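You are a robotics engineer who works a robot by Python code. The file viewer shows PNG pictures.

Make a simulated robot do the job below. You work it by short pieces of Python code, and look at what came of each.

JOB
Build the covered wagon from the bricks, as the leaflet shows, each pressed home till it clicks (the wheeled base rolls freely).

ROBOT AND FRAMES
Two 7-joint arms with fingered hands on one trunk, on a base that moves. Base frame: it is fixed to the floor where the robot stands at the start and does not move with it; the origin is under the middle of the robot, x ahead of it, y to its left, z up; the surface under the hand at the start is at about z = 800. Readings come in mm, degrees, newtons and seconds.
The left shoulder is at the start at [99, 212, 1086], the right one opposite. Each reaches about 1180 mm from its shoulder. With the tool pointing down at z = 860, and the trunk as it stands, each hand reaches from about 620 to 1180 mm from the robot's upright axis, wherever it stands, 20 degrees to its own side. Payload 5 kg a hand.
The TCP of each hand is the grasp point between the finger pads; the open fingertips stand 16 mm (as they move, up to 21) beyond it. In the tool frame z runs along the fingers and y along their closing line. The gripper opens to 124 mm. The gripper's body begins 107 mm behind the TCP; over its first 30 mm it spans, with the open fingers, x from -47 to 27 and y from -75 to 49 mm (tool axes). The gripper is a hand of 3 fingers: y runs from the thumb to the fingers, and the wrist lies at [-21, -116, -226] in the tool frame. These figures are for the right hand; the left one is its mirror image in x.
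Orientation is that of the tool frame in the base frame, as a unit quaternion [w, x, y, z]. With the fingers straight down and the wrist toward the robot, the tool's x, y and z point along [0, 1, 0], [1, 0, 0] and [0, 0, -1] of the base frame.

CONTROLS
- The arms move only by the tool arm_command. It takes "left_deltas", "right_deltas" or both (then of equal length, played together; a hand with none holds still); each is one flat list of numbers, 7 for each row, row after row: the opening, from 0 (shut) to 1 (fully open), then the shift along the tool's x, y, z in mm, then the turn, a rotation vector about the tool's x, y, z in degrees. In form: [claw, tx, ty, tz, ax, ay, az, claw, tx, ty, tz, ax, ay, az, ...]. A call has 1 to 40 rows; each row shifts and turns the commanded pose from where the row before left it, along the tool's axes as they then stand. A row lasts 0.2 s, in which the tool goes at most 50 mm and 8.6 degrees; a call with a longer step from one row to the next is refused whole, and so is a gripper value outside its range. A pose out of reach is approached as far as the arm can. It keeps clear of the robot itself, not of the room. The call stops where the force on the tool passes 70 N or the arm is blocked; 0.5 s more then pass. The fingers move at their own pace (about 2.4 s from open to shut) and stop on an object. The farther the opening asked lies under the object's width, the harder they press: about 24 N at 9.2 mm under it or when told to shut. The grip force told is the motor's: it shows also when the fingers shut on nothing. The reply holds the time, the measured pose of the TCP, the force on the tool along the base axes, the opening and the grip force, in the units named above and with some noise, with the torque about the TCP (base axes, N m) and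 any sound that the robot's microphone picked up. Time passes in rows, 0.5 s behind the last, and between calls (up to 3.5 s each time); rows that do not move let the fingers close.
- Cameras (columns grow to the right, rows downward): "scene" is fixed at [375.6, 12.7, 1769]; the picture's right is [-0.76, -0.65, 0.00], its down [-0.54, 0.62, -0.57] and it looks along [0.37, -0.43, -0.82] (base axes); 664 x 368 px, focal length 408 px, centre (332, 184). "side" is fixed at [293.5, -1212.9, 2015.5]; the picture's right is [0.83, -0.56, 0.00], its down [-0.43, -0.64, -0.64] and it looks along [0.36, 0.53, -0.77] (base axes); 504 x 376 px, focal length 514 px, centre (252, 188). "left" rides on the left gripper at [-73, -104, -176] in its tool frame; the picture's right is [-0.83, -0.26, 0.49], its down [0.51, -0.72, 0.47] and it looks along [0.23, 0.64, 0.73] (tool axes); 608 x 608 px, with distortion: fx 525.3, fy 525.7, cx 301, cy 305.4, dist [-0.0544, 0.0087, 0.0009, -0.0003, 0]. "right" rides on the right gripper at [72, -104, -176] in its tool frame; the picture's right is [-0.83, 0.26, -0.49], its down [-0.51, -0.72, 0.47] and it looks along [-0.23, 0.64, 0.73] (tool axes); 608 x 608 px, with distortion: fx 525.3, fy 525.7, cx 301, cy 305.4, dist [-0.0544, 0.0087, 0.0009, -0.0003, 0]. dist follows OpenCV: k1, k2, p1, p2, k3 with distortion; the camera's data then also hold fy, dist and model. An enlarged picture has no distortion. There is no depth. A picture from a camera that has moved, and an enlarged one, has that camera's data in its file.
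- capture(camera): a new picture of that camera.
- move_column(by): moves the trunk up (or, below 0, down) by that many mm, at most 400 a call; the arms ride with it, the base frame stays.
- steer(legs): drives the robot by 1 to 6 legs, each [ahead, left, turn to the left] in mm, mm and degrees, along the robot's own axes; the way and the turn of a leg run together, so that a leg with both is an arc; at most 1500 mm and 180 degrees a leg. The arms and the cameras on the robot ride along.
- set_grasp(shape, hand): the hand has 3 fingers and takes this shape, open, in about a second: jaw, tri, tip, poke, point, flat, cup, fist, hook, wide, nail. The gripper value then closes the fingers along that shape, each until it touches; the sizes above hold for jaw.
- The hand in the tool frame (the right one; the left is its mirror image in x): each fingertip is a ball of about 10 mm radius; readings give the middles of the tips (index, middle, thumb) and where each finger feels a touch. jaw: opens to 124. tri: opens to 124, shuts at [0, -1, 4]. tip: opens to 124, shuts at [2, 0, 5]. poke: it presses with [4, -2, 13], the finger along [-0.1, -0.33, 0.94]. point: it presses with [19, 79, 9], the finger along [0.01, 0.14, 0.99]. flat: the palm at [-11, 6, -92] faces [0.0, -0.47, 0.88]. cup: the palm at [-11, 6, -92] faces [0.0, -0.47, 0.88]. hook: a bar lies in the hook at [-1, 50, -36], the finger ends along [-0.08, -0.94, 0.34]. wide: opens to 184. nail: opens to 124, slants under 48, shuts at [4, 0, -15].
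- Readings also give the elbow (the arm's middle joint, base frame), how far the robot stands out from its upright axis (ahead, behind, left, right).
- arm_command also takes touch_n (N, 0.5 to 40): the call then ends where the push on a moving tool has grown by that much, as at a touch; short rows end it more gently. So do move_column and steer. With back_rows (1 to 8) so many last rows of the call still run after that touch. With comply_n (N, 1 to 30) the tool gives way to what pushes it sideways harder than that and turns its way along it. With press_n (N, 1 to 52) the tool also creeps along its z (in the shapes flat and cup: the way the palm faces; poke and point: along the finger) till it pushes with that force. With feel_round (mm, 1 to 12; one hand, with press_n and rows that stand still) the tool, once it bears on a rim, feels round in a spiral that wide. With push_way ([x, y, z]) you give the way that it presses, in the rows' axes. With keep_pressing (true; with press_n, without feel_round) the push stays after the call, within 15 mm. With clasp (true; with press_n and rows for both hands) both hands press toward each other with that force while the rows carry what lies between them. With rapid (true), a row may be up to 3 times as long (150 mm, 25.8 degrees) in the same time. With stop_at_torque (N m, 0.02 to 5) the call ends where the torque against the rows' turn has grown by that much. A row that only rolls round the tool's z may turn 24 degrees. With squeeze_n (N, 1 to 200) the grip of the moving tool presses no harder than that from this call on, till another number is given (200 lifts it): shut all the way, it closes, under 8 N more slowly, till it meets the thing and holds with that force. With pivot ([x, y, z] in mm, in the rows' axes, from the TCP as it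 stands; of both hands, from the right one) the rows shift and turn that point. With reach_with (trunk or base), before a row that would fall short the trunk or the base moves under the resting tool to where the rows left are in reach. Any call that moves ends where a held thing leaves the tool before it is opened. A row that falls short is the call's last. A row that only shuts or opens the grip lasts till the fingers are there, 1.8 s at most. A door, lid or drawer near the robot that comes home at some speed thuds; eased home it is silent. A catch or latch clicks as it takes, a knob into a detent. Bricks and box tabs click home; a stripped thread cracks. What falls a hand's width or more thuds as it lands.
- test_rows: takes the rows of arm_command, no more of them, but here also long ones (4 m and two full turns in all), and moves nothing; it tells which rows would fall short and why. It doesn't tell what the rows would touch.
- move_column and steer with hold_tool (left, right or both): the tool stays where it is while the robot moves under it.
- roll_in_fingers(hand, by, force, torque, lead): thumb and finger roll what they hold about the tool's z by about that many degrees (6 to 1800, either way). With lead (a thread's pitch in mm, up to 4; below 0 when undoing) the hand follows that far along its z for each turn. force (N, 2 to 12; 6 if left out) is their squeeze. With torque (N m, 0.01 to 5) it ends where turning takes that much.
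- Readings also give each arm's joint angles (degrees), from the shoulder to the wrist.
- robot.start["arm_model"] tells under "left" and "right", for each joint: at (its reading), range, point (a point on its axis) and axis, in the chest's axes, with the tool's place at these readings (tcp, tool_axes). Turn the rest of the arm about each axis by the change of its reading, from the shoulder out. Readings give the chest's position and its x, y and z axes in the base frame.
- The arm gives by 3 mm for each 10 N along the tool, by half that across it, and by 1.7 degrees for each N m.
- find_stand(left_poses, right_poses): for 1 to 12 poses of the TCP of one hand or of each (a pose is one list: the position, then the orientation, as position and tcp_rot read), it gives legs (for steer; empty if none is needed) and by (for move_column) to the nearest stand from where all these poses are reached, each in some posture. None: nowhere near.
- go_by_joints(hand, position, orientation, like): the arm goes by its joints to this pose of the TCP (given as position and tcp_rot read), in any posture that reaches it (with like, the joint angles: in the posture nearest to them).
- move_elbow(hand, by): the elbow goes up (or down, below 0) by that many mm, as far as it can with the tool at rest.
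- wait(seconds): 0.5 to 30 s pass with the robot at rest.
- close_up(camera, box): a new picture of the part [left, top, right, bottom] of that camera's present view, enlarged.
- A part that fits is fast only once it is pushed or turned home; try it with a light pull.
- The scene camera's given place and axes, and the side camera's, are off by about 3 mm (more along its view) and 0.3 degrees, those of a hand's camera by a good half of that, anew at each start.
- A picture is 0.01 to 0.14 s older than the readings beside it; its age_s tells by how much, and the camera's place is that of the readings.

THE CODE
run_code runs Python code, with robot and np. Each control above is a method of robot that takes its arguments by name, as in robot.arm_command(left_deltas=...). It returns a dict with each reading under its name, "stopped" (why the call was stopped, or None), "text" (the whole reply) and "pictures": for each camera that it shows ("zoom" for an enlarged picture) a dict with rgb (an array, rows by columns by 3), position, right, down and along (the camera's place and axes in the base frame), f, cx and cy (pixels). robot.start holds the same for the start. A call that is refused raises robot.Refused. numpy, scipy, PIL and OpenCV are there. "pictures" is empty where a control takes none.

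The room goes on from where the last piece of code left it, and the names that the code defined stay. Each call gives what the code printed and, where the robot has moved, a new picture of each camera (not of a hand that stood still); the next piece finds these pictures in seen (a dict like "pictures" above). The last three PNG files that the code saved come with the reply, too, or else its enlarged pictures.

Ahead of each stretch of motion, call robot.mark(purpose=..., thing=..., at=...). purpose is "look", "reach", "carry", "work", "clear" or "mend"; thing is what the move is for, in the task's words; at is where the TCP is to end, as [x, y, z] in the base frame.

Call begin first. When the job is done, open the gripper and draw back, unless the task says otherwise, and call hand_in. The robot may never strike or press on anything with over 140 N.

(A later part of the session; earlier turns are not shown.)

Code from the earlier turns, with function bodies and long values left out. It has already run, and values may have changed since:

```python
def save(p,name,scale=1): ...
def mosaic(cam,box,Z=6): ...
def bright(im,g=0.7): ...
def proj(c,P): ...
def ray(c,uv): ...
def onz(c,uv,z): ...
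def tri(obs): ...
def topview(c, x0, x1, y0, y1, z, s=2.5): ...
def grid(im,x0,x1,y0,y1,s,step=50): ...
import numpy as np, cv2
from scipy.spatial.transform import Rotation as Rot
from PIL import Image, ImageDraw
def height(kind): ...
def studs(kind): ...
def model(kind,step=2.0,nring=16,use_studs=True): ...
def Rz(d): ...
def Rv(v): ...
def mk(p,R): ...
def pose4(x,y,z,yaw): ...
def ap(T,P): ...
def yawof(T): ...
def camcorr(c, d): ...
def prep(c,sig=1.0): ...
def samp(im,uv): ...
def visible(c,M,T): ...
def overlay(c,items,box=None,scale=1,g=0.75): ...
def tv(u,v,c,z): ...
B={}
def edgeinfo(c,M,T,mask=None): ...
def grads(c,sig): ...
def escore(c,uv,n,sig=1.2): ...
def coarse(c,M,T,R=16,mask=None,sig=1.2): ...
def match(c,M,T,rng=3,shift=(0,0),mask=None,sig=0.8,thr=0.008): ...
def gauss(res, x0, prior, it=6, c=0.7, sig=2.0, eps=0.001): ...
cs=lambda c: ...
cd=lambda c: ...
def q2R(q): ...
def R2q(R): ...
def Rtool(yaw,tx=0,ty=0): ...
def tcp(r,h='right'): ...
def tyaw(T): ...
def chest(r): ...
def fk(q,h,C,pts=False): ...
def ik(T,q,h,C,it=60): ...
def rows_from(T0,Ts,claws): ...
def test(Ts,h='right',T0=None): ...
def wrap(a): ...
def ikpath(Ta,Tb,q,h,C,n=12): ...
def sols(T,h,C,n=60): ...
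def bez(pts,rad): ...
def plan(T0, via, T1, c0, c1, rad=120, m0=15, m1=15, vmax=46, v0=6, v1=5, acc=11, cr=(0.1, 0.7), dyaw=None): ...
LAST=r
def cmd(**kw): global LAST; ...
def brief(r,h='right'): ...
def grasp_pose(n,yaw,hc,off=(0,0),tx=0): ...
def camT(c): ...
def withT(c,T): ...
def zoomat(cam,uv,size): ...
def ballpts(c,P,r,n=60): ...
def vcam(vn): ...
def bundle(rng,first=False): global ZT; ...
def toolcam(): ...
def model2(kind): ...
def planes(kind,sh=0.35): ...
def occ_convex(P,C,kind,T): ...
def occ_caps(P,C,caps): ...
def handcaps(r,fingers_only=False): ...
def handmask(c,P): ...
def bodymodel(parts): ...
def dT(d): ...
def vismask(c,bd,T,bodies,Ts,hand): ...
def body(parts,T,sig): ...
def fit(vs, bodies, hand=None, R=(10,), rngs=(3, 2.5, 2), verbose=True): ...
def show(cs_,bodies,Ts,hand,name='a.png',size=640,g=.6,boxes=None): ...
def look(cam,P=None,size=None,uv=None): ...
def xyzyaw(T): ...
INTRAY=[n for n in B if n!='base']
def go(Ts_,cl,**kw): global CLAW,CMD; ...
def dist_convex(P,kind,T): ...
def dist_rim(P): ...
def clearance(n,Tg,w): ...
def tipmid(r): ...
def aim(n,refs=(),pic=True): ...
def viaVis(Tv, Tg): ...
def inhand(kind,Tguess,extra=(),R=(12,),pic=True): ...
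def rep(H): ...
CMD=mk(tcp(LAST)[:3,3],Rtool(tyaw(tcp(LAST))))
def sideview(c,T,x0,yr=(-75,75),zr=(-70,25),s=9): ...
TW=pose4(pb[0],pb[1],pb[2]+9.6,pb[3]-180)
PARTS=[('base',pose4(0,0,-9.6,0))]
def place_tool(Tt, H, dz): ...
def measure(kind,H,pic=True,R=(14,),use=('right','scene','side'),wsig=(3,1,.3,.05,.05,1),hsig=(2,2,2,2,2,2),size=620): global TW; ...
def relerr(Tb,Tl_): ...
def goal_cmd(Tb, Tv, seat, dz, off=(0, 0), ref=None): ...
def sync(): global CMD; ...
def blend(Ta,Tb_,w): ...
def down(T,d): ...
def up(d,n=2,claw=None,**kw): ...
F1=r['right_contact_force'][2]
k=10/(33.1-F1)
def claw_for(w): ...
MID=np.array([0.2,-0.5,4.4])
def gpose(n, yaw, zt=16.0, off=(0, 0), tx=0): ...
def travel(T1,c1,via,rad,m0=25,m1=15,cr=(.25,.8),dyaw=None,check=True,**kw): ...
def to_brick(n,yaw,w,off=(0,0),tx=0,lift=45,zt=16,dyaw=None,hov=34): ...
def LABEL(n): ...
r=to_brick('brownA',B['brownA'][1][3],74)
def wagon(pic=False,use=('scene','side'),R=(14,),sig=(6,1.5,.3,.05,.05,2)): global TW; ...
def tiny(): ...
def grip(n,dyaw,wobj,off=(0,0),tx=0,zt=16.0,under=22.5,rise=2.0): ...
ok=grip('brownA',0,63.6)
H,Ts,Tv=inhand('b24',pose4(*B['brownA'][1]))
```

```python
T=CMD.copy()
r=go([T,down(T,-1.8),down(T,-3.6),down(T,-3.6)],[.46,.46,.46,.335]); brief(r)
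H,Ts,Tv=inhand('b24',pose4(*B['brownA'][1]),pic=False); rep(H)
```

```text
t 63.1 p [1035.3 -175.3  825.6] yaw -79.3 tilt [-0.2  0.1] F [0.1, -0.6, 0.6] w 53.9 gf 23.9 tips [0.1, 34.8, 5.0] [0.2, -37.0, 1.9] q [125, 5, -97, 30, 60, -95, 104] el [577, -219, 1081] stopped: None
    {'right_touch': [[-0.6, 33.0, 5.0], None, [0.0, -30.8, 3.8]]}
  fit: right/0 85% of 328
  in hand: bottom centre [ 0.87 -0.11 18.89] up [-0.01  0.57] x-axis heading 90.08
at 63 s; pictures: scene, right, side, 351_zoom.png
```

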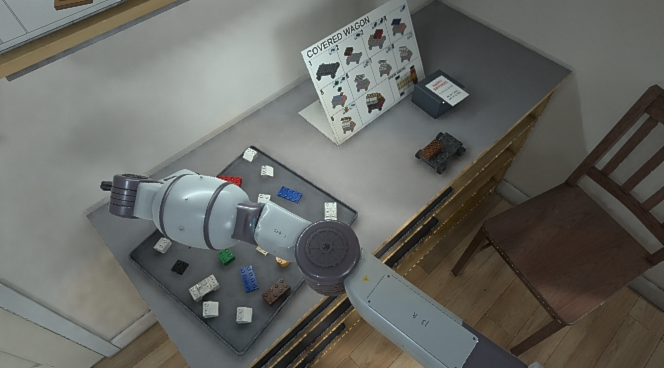

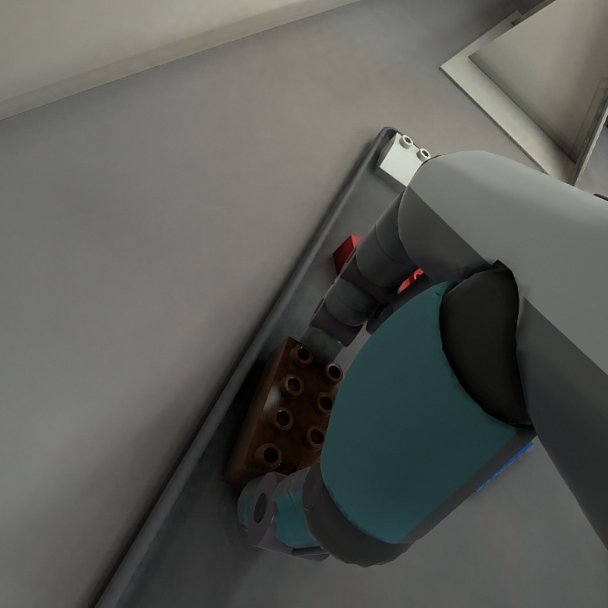

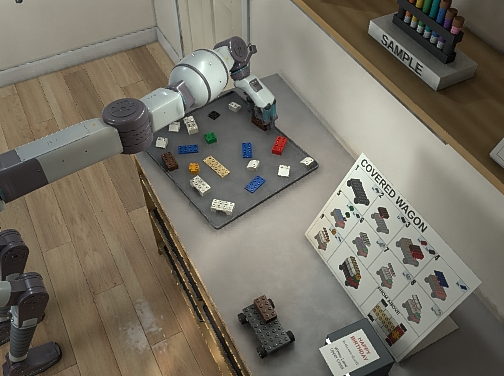

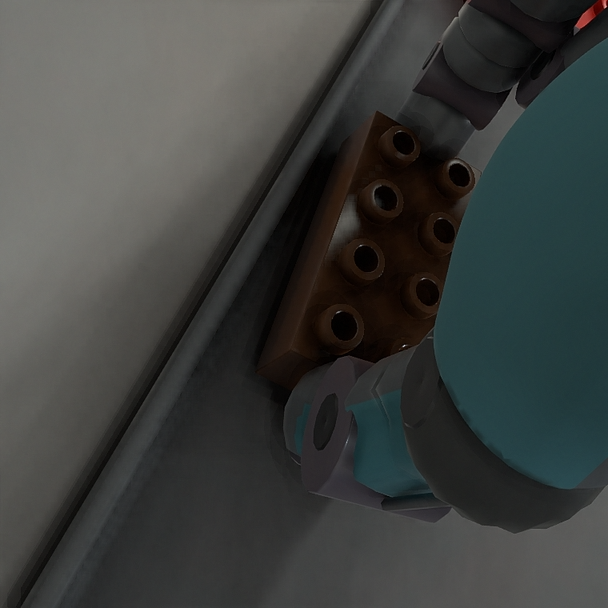

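```python
def carry(n,seat,H,dz=12,off=(0,0),lift=70,dyaw=None,app=45,tilt=None):
    Tt=TW@mk([off[0],off[1],0],np.eye(3))@seat
    Tp=place_tool(Tt,H,dz) if tilt is None else Tt@mk([0,0,dz],np.eye(3))@np.linalg.inv(H)
    robot.mark(purpose='carry',thing=LABEL(n),at=[float(v) for v in (Tp[:3,3]-[0,0,dz]).round()])
    sync(); p=CMD[:3,3]; zc=max(905,Tp[2,3]+app-10)
    if n in INTRAY: INTRAY.remove(n)
    via=[p+[0,0,lift],[min(735,p[0]),-550,zc],Tp[:3,3]+[0,0,app]]
    Ts_,cl=plan(CMD,via,Tp,CLAW,CLAW,rad=[lift-15,200,app-12],m0=30,m1=25,dyaw=dyaw,v1=4,acc=10)
    t=robot.test_rows(right_deltas=rows_from(CMD,Ts_,cl))
    if 'every row is in reach' not in t: print('NOT MOVED',t['text']); return None
    r=go(Ts_+[Ts_[-1]],cl+[cl[-1]]); brief(r); return r
SEAT=pose4(-32,-16,0,0); KINDH='b24'
r=carry('brownA',SEAT,H,12,(0,-4))
Tb,Tv=measure(KINDH,H); relerr(Tb,SEAT); H=np.linalg.inv(Tv)@Tb; rep(H)
```

```text
t 67.9 p [ 606.8 -745.3  860.4] yaw -95.8 tilt [0. 0.] F [0.1, -0.1, -0.1] w 51.3 gf 23.6 tips [0.3, 34.2, 4.7] [0.2, -37.2, 4.5] q [130, 87, -95, 99, 55, -100, 105] el [158, -687, 1089] stopped: None
    {'right_touch': [[0.0, 32.5, 5.5], None, [-0.8, -30.8, 4.6]]}
  fit: right/0 93% of 331 | right/1 91% of 1189 | scene/0 88% of 227 | scene/1 69% of 230 | side/0 62% of 78 | side/1 86% of 822
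  wagon [ 627.73 -781.2   831.83  -95.49] tool vis-read [-0.98 -0.58 -0.35] vis-cmd [-4.14  1.51 -2.55]
  brick from its seat (u,v,z) [-1.07 -8.18  9.28] turn about u,v,z [-0.18  0.44 -0.39]
  in hand: bottom centre [ 1.   -0.03 18.94] up [0.22 0.49] x-axis heading 90.04
at 68 s; pictures: scene, right, side, a.png
```

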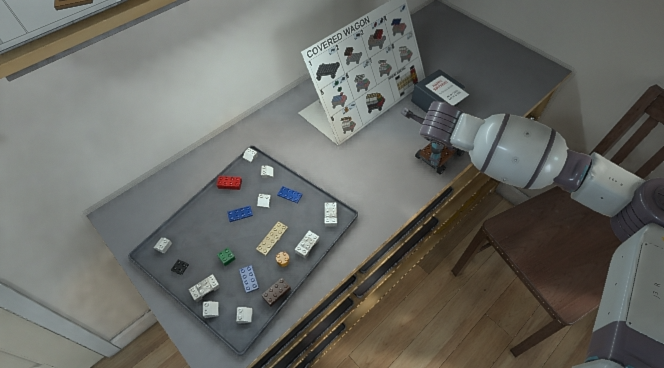

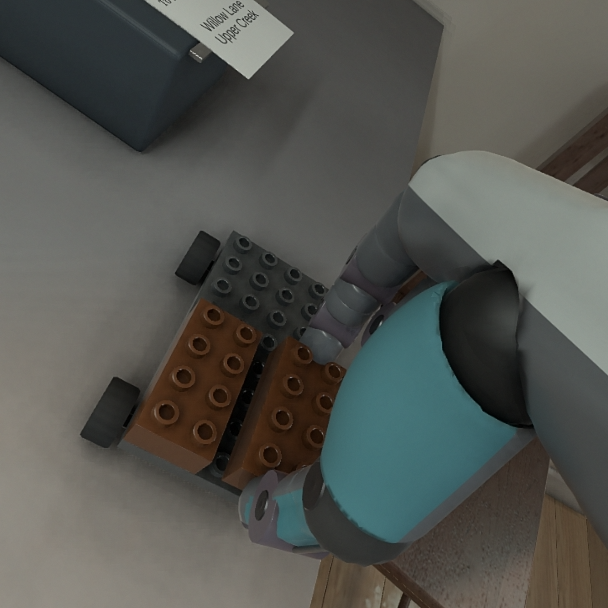

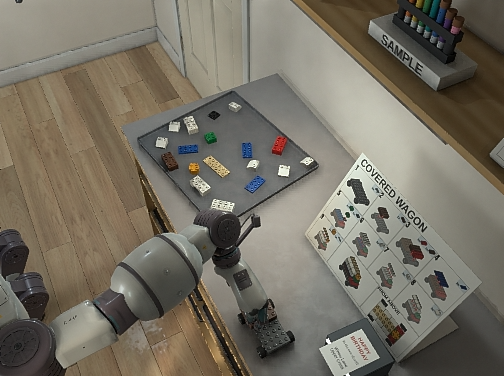

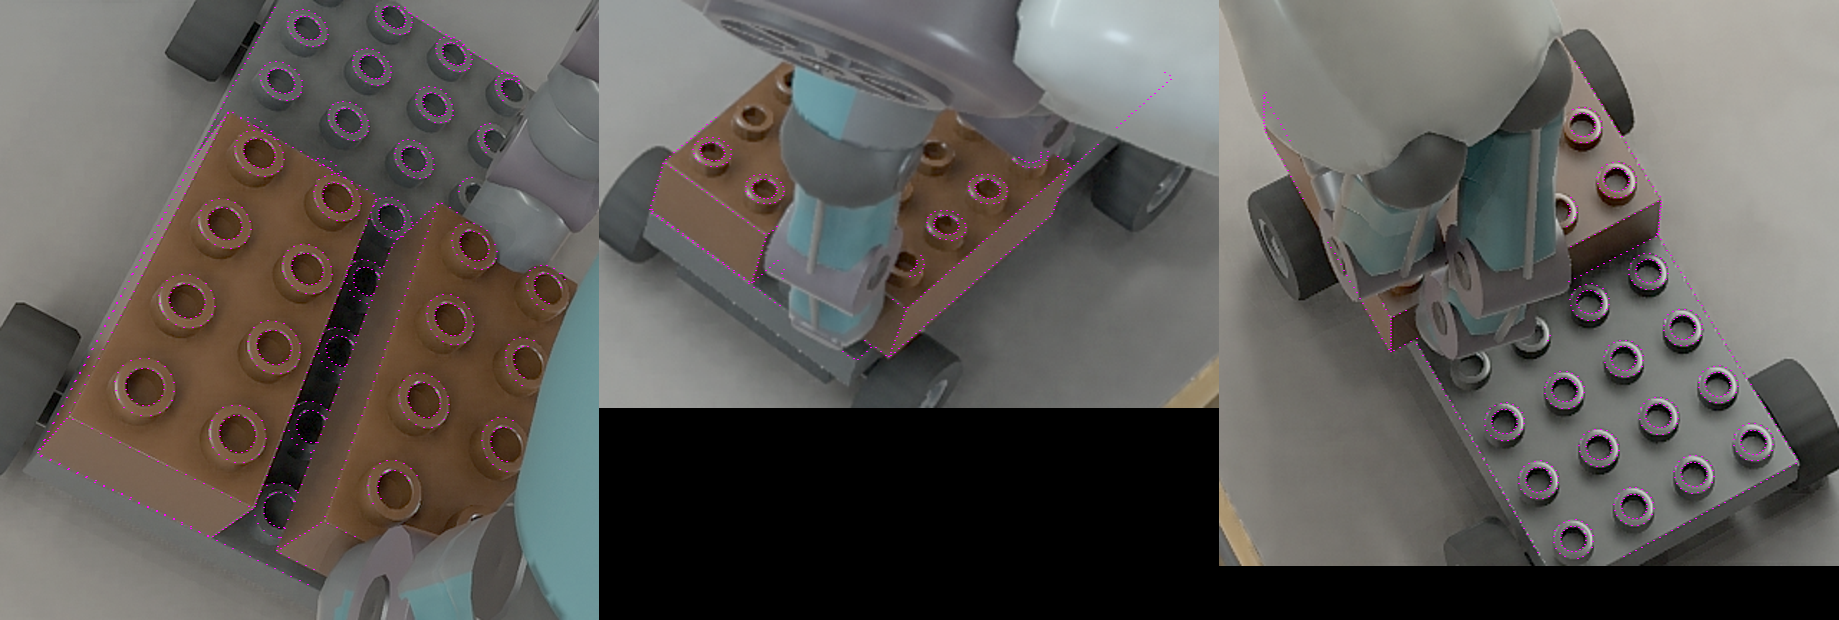

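```python
def go(Ts_,cl,**kw):
    global CMD,CLAW
    p0=CMD[:3,3].copy(); r=cmd(right_deltas=rows_from(CMD,Ts_,cl),**kw); CMD=Ts_[-1].copy(); CLAW=cl[-1]
    d=CMD[:3,3]-p0
    if np.linalg.norm(d)>300 and not r['stopped']:
        e=tcp(r)[:3,3]-CMD[:3,3]; print('  way error',e.round(1))
        if np.linalg.norm(e)<10: CMD[:3,:3]=Rot.from_rotvec(.7*np.cross(d,e)/(d@d)).as_matrix()@CMD[:3,:3]
    return r
def sync(w=.12):
    global CMD
    CMD=mk(tcp(LAST)[:3,3],blend(CMD,tcp(LAST),w)[:3,:3])
d=np.array([-424,-571,37.]); e=tcp(LAST)[:3,3]-CMD[:3,3]; CMD[:3,:3]=Rot.from_rotvec(.8*np.cross(d,e)/(d@d)).as_matrix()@CMD[:3,:3]
def line_up(dz=6.3,off=(0,0),gain=1.,touch=False,deep=6):
    global Tb,Tv,H
    sync(); Tn=goal_cmd(Tb,Tv,SEAT,dz,off); Tn=mk(Tn[:3,3],blend(CMD,Tn,gain)[:3,:3])
    Ts_,cl=plan(CMD,[],Tn,CLAW,CLAW,v0=3,v1=1.5,acc=2.5)
    if touch:
        Ts_+=[down(Tn,d) for d in np.arange(1.5,deep+3.1,1.5)]; r=go(Ts_,[CLAW]*len(Ts_),touch_n=4)
    else: r=go(Ts_+[Tn],cl+[CLAW])
    brief(r); return r
def check(pic=False,**kw):
    global Tb,Tv,H
    Tb,Tv=measure(KINDH,H,pic=pic,**kw); d,rv=relerr(Tb,SEAT); H=np.linalg.inv(Tv)@Tb; rep(H)
    if not pic: tiny()
    return d,rv
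robot.mark(purpose='work',thing='brown brick',at=[615,-747,851])
line_up(6.5,(0,-.3),.8,touch=True); check(True)
```

```text
t 69.9 p [ 614.8 -747.2  855. ] yaw -95.4 tilt [-0.4  0.3] F [-0.2, 0.1, -0.8] w 51.3 gf 24.0 tips [0.3, 34.2, 4.7] [0.2, -37.2, 4.5] q [130, 86, -95, 99, 54, -99, 105] el [163, -686, 1092] stopped: stopped in row 8 (right hand): the force on the tool changed by as much as was asked; the commanded pose now lies on the row's line, as far along as the tool got
    {'right_touch': [[0.2, 32.0, 5.1], None, [-0.8, -30.7, 4.1]], 'stopped in row 8 (right hand)': "the force on the tool changed by as much as was asked; the commanded pose now lies on the row's line, as far along as the tool got"}
  fit: right/0 95% of 281 | right/1 90% of 985 | scene/0 85% of 214 | scene/1 62% of 286 | side/0 58% of 80 | side/1 85% of 795
  wagon [ 628.18 -780.65  831.83  -95.4 ] tool vis-read [-0.62  0.19 -0.33] vis-cmd [-0.3  -0.04  6.05]
  brick from its seat (u,v,z) [-0.   -0.05  3.83] turn about u,v,z [0.18 0.02 0.03]
  in hand: bottom centre [ 0.96  0.03 19.01] up [0.1  0.44] x-axis heading 89.99
at 70 s; pictures: scene, right, side, a.png
```

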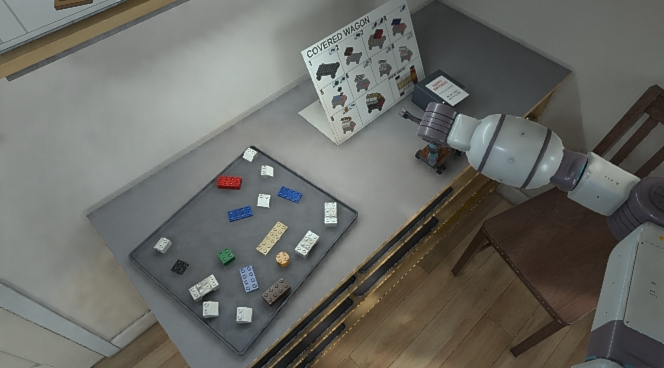

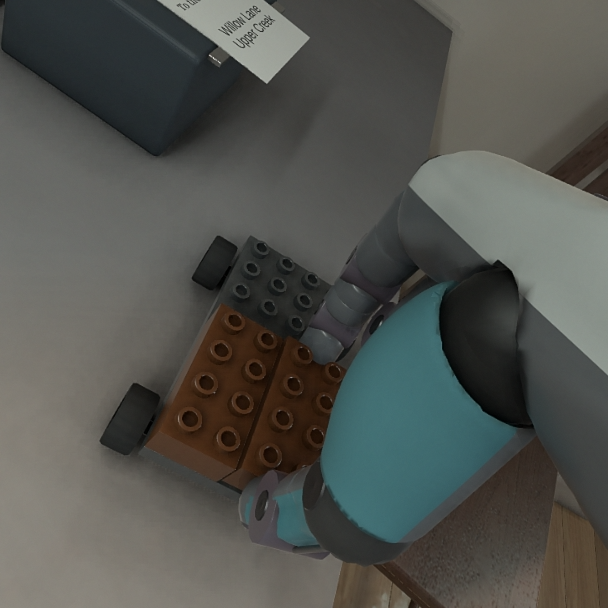

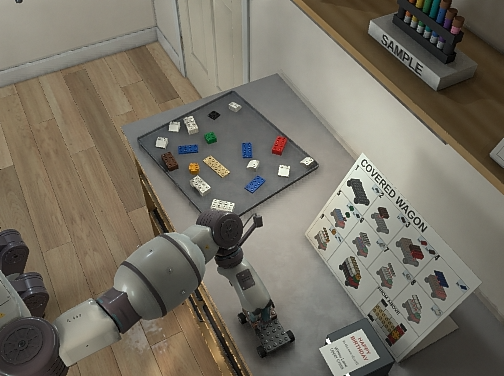

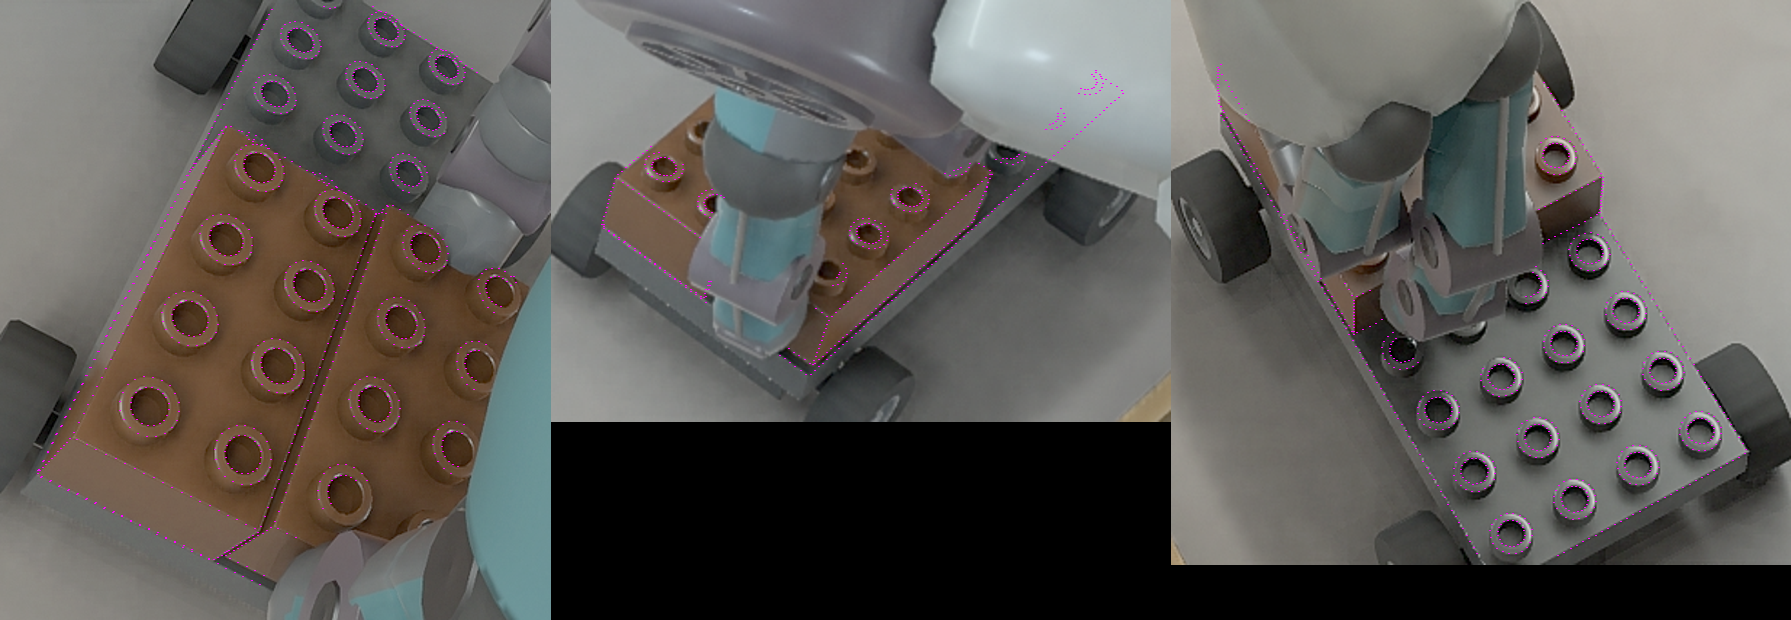

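```python
def press(F,n=8,**kw):
    sync(0); r=go([CMD]*n,[CLAW]*n,press_n=F,**kw); brief(r); return r
r=press(34); check(True)
```

```text
t 72.1 p [ 615.1 -744.2  850.3] yaw -95.6 tilt [-1.1  1. ] F [-2.4, 1.2, 32.9] w 51.4 gf 24.1 tips [-0.2, 34.6, 3.6] [-0.2, -34.9, 3.2] q [128, 86, -95, 99, 53, -98, 106] el [166, -689, 1088] stopped: None
    {'right_mean force': [-1.35, 0.1, 23.99], 'right_touch': [[-1.5, 33.3, 6.9], None, [0.0, -31.6, 3.7]]}
  fit: right/0 96% of 269 | right/1 90% of 970 | scene/0 75% of 153 | scene/1 57% of 175 | side/0 57% of 59 | side/1 83% of 804
  wagon [ 628.37 -778.64  831.84  -95.43] tool vis-read [-0.42 -0.52 -0.51] vis-cmd [-0.12  2.48 -5.21]
  brick from its seat (u,v,z) [ 0.03 -0.05  0.3 ] turn about u,v,z [-0.01 -0.65  0.04]
  in hand: bottom centre [ 0.5   0.14 17.65] up [0.94 0.53] x-axis heading 89.81
at 72 s; pictures: scene, right, side, a.png
```

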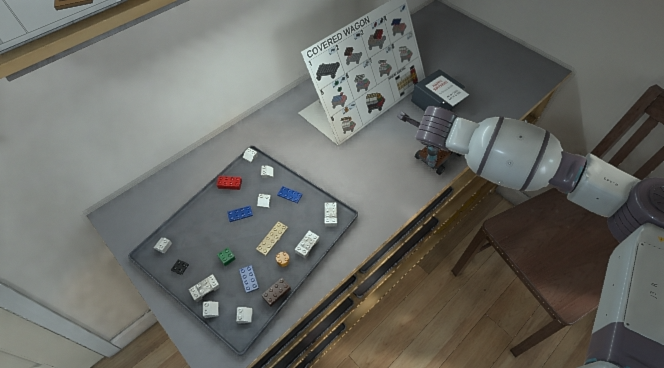

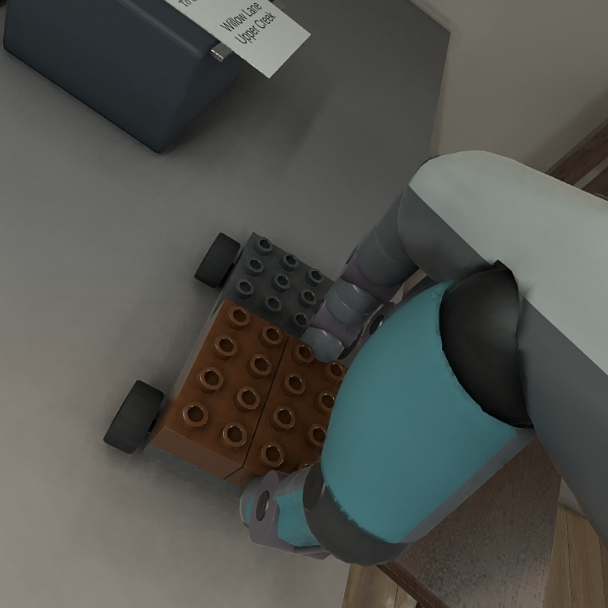

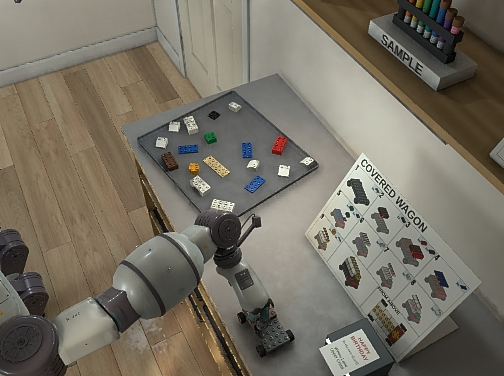

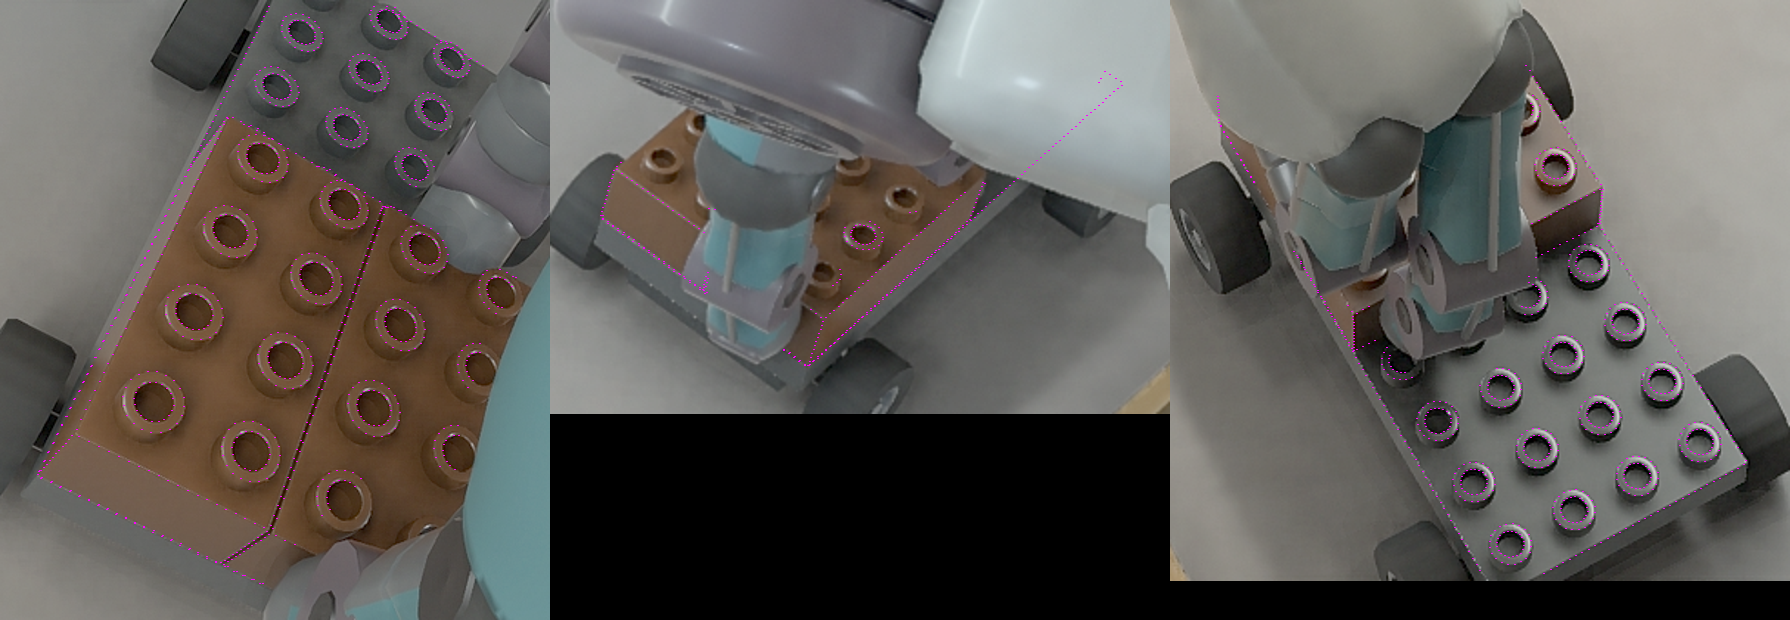

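```python
r=press(46,5); check()
```

```text
t 73.2 p [ 616.2 -744.4  848.9] yaw -95.6 tilt [-1.3  1. ] F [-2.6, -0.3, 45.4] w 52.1 gf 24.1 tips [-0.2, 34.6, 3.6] [-0.2, -34.9, 3.2] q [128, 86, -95, 99, 53, -98, 107] el [168, -686, 1087] stopped: None
    {'right_mean force': [-1.67, 0.04, 41.37], 'right_touch': [[-2.0, 33.6, 8.1], None, [0.3, -30.6, 4.4]]}
  fit: right/0 96% of 258 | right/1 91% of 949 | scene/0 70% of 151 | scene/1 50% of 172 | side/0 56% of 72 | side/1 84% of 786
  wagon [ 628.4  -777.98  831.86  -95.44] tool vis-read [-1.45  0.16  0.08] vis-cmd [-0.35 -0.04 -1.32]
  brick from its seat (u,v,z) [ 0.09 -0.01  0.2 ] turn about u,v,z [ 0.09 -0.66  0.1 ]
  in hand: bottom centre [ 4.700e-01 -1.000e-02  1.692e+01] up [0.98 0.7 ] x-axis heading 89.66
at 73 s; pictures: scene, side, none.png
```

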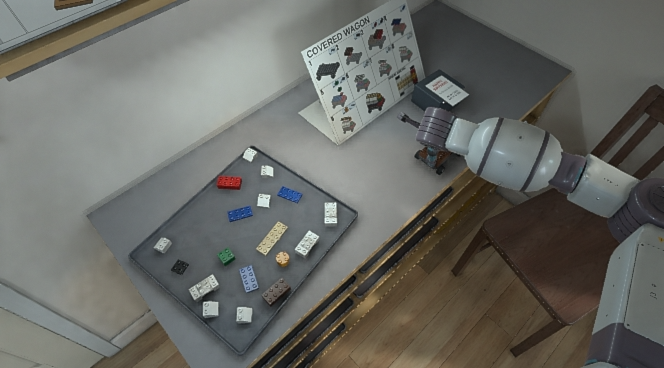

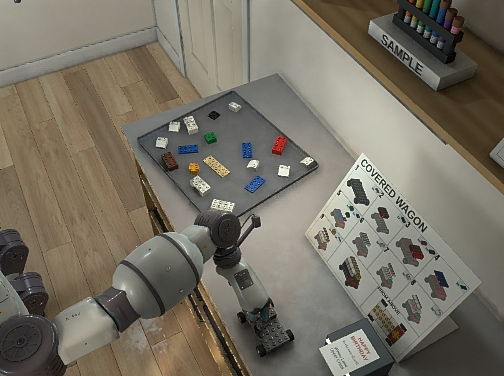

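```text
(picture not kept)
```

```python
KZ=0.68
def unload(keep=2.0):
    F=LAST['right_contact_force'][2]; d=(F-keep)*KZ
    if d>0.5:
        T=CMD.copy(); r=go([down(T,-d*w) for w in(.4,.8,1)],[CLAW]*3); brief(r)
    sync(0)
def letgo(w):
    r=go([CMD],[claw_for(w)]); brief(r); sync(0)
unload(); letgo(72)
robot.mark(purpose='work',thing='brown brick',at=[615,-751,868])
def over(uv,ztop,clear=6,yaw=None,c=0.0):
    # rise, shut the tips on the way, and stand over the point uv of the wagon
    P=ap(TW,[uv[0],uv[1],ztop+16+clear]); R=Rtool(tyaw(CMD) if yaw is None else yaw); T1=mk(P-R@[.5,-.5,0],R)
    p=CMD[:3,3]; dz=T1[2,3]-p[2]
    Ts_=[down(CMD,-dz*w) for w in(.25,.65,1.)]; cl=[CLAW]*3
    r=go(Ts_+[blend(Ts_[-1],T1,.5),T1,T1],cl+[c]*3); brief(r); return r
r=over((-26,-16),23.3)
```

```text
t 74.4 p [ 614.6 -747.   854.7] yaw -95.2 tilt [-0.2  0. ] F [0.2, 0.5, -1.4] w 51.1 gf 24.0 tips [0.2, 34.8, 4.3] [-0.3, -36.5, 4.2] q [128, 86, -93, 98, 54, -99, 105] el [165, -686, 1092] stopped: None
    {'right_touch': [[0.5, 32.2, 5.5], None, [0.0, -31.1, 3.9]]}
t 75.9 p [ 614.9 -746.9  854.9] yaw -95.2 tilt [-0.2  0. ] F [-0.7, 0.8, 0.4] w 74.0 gf 0.1 tips [-0.5, 46.0, 4.8] [0.5, -47.9, 4.1] q [128, 86, -93, 98, 54, -99, 105] el [165, -686, 1092] stopped: None
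    {'right_mean force': [-0.15, -0.21, -0.43]}
t 77.6 p [ 615.3 -750.   877. ] yaw -95.2 tilt [-0.2  0. ] F [-0.5, -0.6, 0.9] w 50.4 gf 0.1 tips [0.8, 31.2, 5.2] [0.2, -36.6, 4.0] q [128, 86, -91, 98, 54, -101, 103] el [165, -689, 1091] stopped: None
at 78 s; pictures: scene, right, left, side
```

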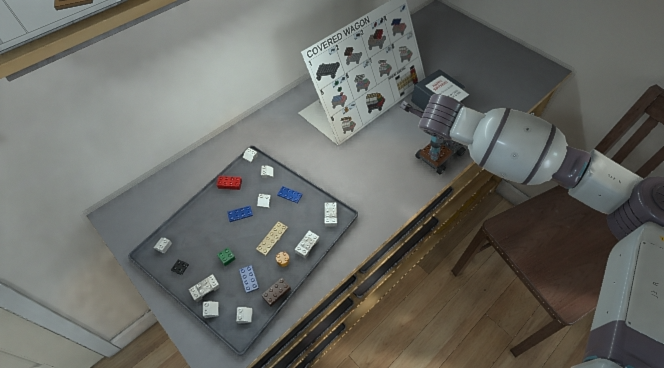

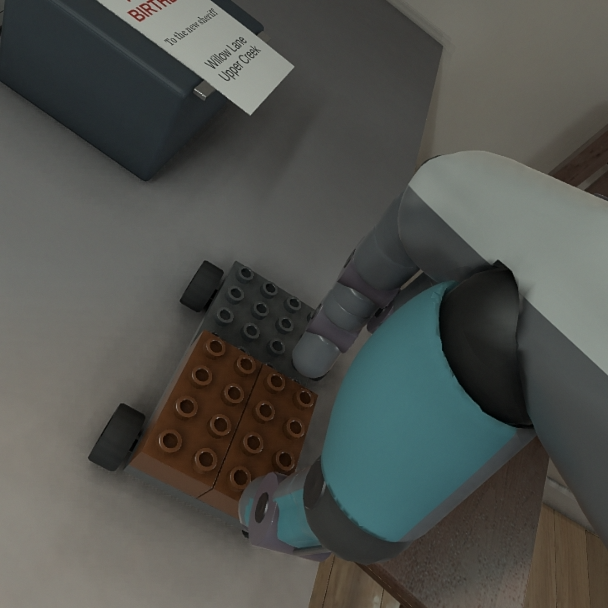

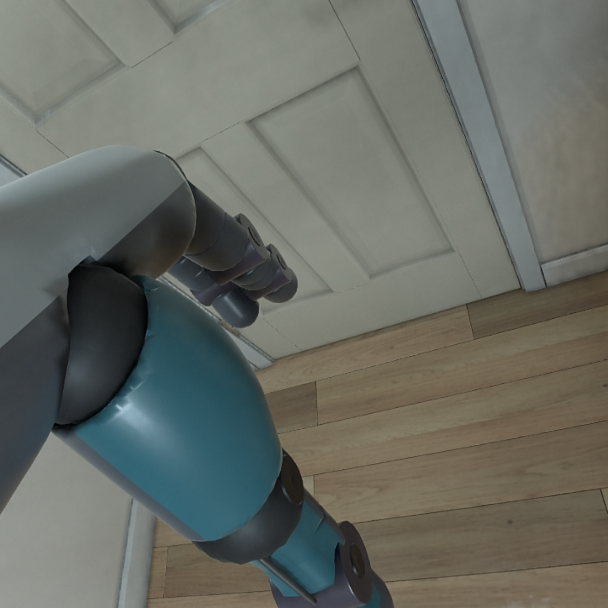

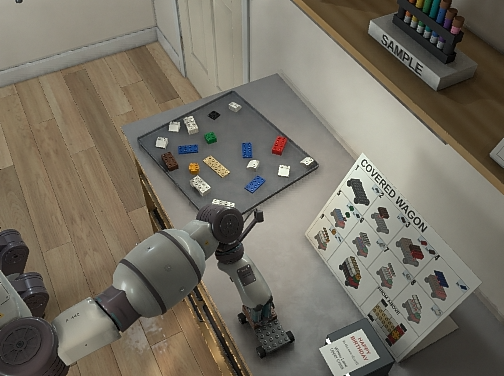

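```python
r=go([CMD],[0.0]); brief(r); r=go([CMD],[0.0]) if r['right_grip_width']>6 else r
wagon(use=('right','scene','side')) if False else None
r=press(36,10); tiny()
```

```text
t 79.7 p [ 615.2 -750.   876.9] yaw -95.2 tilt [-0.2 -0.1] F [0.3, 0.4, 1.1] w 0.0 gf 23.8 tips [7.0, 4.6, 4.8] [1.4, -8.0, 4.0] q [128, 86, -91, 98, 54, -101, 103] el [165, -689, 1091] stopped: None
    {'right_mean force': [-0.16, -0.11, 0.03]}
t 82.2 p [ 617.  -747.3  869.7] yaw -95.2 tilt [0.1 0.6] F [4.8, -0.8, 32.8] w 0.0 gf 17.9 tips [3.4, 7.5, 6.4] [-1.8, -6.2, 2.7] q [127, 86, -91, 98, 54, -100, 104] el [166, -687, 1092] stopped: None
    {'right_mean force': [2.41, -0.48, 26.46], 'right_touch': [None, None, [-3.9, -6.7, 12.5]], 'heard': 'click'}
at 82 s; pictures: scene, right, left, side, none.png
```

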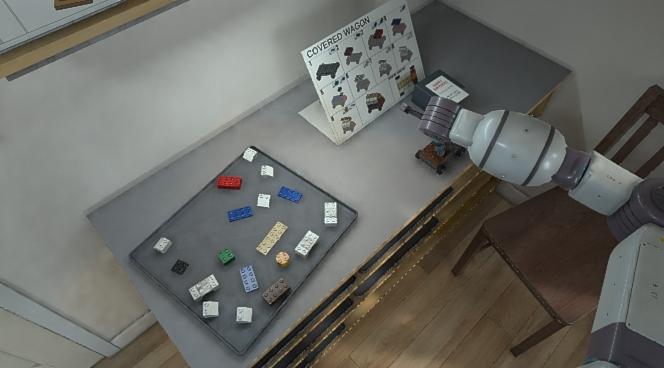

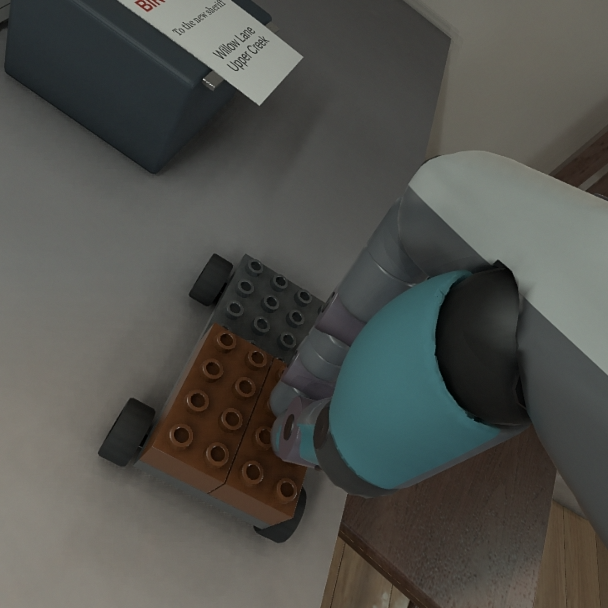

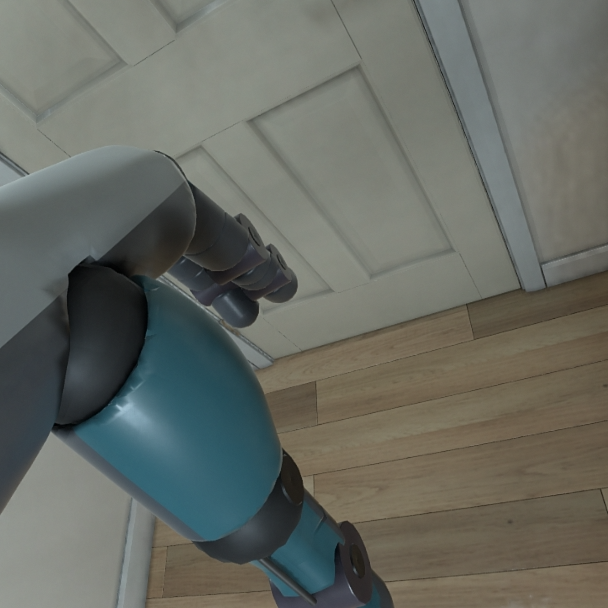

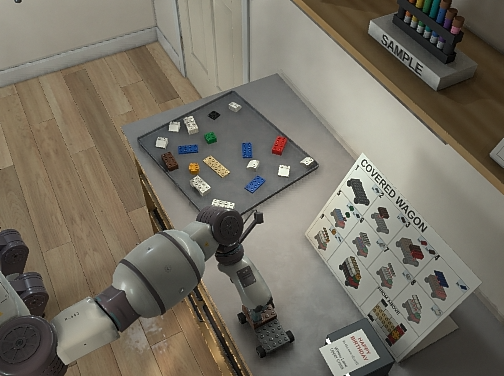

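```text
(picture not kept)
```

```python
PARTS.append(('b24',SEAT))
def to_brick(n,yaw,w,off=(0,0),tx=0,lift=45,zt=16,dyaw=None,hov=34,dry=False):
    global CMD
    Tg=gpose(n,yaw,zt,off,tx); print('  clearance',clearance(n,Tg,w))
    sync(0); dp=max(0,LAST['right_contact_force'][2]-1)*KZ; CMD=down(CMD,dp)
    Th=down(Tg,-hov); p=CMD[:3,3]; zc=p[2]+lift+dp
    via=[p+[0,0,lift+dp]]
    if p[1]<-600: via+=[[min(740,max(p[0],Th[0,3])),-540,max(zc,905)]]
    via+=[Th[:3,3]+[0,0,35]]
    Ts_,cl=plan(CMD,via,Th,CLAW,claw_for(w),rad=[lift-17,200,30] if len(via)==3 else [lift-17,30],m0=25+dp,m1=15,cr=(.25,.4),dyaw=dyaw)
    t=robot.test_rows(right_deltas=rows_from(CMD,Ts_+[Tg],cl+[cl[-1]]))
    if 'every row is in reach' not in t or dry: print('NOT MOVED',t['text']); return None
    robot.mark(purpose='reach',thing=LABEL(n),at=[float(v) for v in Tg[:3,3].round()])
    r=go(Ts_,cl); brief(r); return r
r=to_brick('brownC',B['brownC'][1][3],74)
```

```text
clearance [('slE', 6.9), ('rim', 12.3)]
  way error [-2.8 -2.5  3.6]
t 87.4 p [ 693.6 -160.5  858.6] yaw -95.4 tilt [-0.  -0.1] F [0.4, 0.5, -0.1] w 77.1 gf 0.1 tips [-0.3, 46.9, 5.3] [-0.1, -49.2, 4.6] q [146, 30, -117, 106, 94, -106, 166] el [508, -425, 1228] stopped: None
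at 87 s; pictures: scene, right, left, side
```

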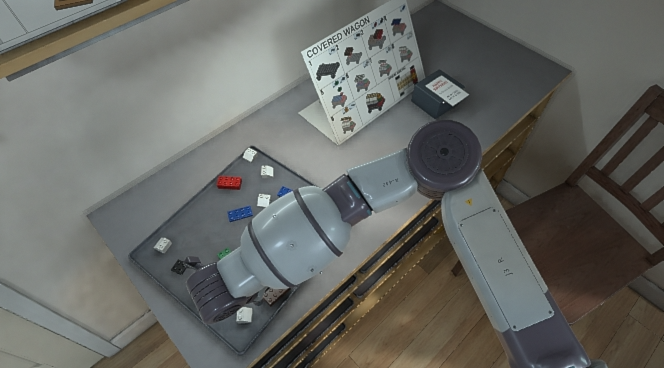

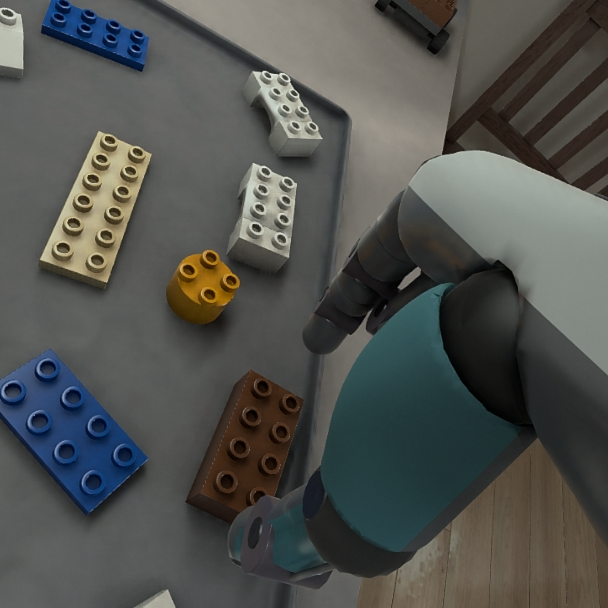

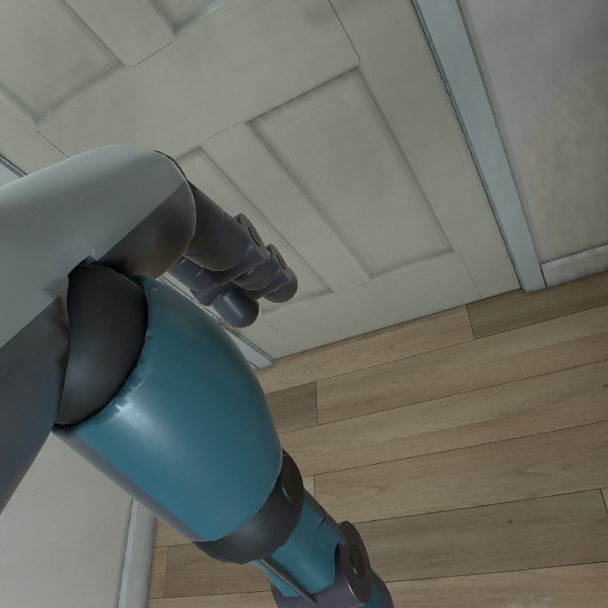

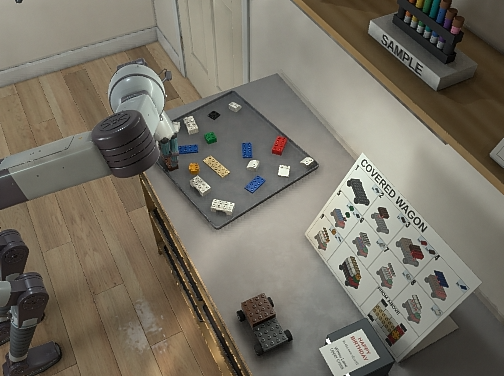

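```python
def go(Ts_,cl,**kw):
    global CMD,CLAW
    p0=CMD[:3,3].copy(); free=np.linalg.norm(LAST['right_contact_force'])<3
    r=cmd(right_deltas=rows_from(CMD,Ts_,cl),**kw); CMD=Ts_[-1].copy(); CLAW=cl[-1]
    d=CMD[:3,3]-p0
    if np.linalg.norm(d)>300 and not r['stopped']:
        e=tcp(r)[:3,3]-CMD[:3,3]; print('  way error',e.round(1))
        if np.linalg.norm(e)<10 and free: CMD[:3,:3]=Rot.from_rotvec(.6*np.cross(d,e)/(d@d)).as_matrix()@CMD[:3,:3]
    return r
sync(.6); wagon()
ok=grip('brownC',0,63.6,zt=16.5); print(ok)
H,Ts,Tv=inhand('b24',pose4(*B['brownC'][1]),pic=False); rep(H)
SEAT=pose4(16,0,0,90); KINDH='b24'
print(tyaw(place_tool(TW@SEAT,H,10)))
if ok:
    r=carry('brownC',SEAT,H,13,(5,0))
    if r: check(True)
```

```text
fit: scene/0 5% of 1718 | side/0 77% of 1820
  wagon [ 626.91 -774.88  831.95  -97.84] moved [-1.5   3.1   0.09 -2.4 ]
  fit: right/0 93% of 467 | right/1 92% of 297 | right/2 91% of 180 | right/3 100% of 23
  brick moved [ 0.22  0.09  0.   -0.17] tool vis-cmd [0.36 0.73 0.36] 0.06
t 89.4 p [ 696.2 -158.5  821.3] yaw -95.6 tilt [0. 0.] F [-0.8, 0.0, -0.5] w 77.1 gf 0.0 tips [-0.3, 46.9, 5.3] [-0.1, -49.2, 4.6] q [144, 29, -118, 106, 92, -104, 167] el [516, -417, 1208] stopped: None
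t 91.3 p [ 695.2 -157.8  822. ] yaw -95.6 tilt [0. 0.] F [-0.1, 0.1, 0.0] w 55.3 gf 24.1 tips [-0.3, 38.1, 5.0] [0.2, -37.2, 2.8] q [144, 29, -118, 106, 93, -104, 167] el [516, -416, 1206] stopped: None
    {'right_touch': [[0.3, 31.6, 4.5], None, [0.3, -31.4, 2.9]]}
True
  fit: right/0 94% of 331
  in hand: bottom centre [ 1.06 -0.09 15.88] up [0.21 0.11] x-axis heading 89.92
-7.913007109544014
  way error [-1.  -0.9 -0.9]
t 96.0 p [ 623.  -797.6  859.9] yaw -8.2 tilt [-0.1 -0.1] F [-0.5, -0.6, -0.3] w 55.0 gf 24.1 tips [-0.3, 38.1, 5.0] [0.2, -38.1, 4.2] q [144, 97, -106, 87, 89, -55, -2] el [76, -691, 1071] stopped: None
    {'right_touch': [[-0.1, 32.5, 4.9], None, [0.3, -31.6, 3.1]]}
  fit: right/0 96% of 333 | right/1 86% of 1059 | scene/0 89% of 445 | scene/1 89% of 1143 | side/0 77% of 225 | side/1 85% of 403
  wagon [ 626.89 -774.64  831.84  -97.91] tool vis-read [0.05 0.35 0.43] vis-cmd [-0.94 -0.5  -0.49]
  brick from its seat (u,v,z) [ 5.78 -0.69 12.29] turn about u,v,z [ 0.06 -0.6  -0.04]
  in hand: bottom centre [ 1.19 -0.04 16.19] up [0.39 0.06] x-axis heading 89.83
at 96 s; pictures: scene, right, side, a.png
```

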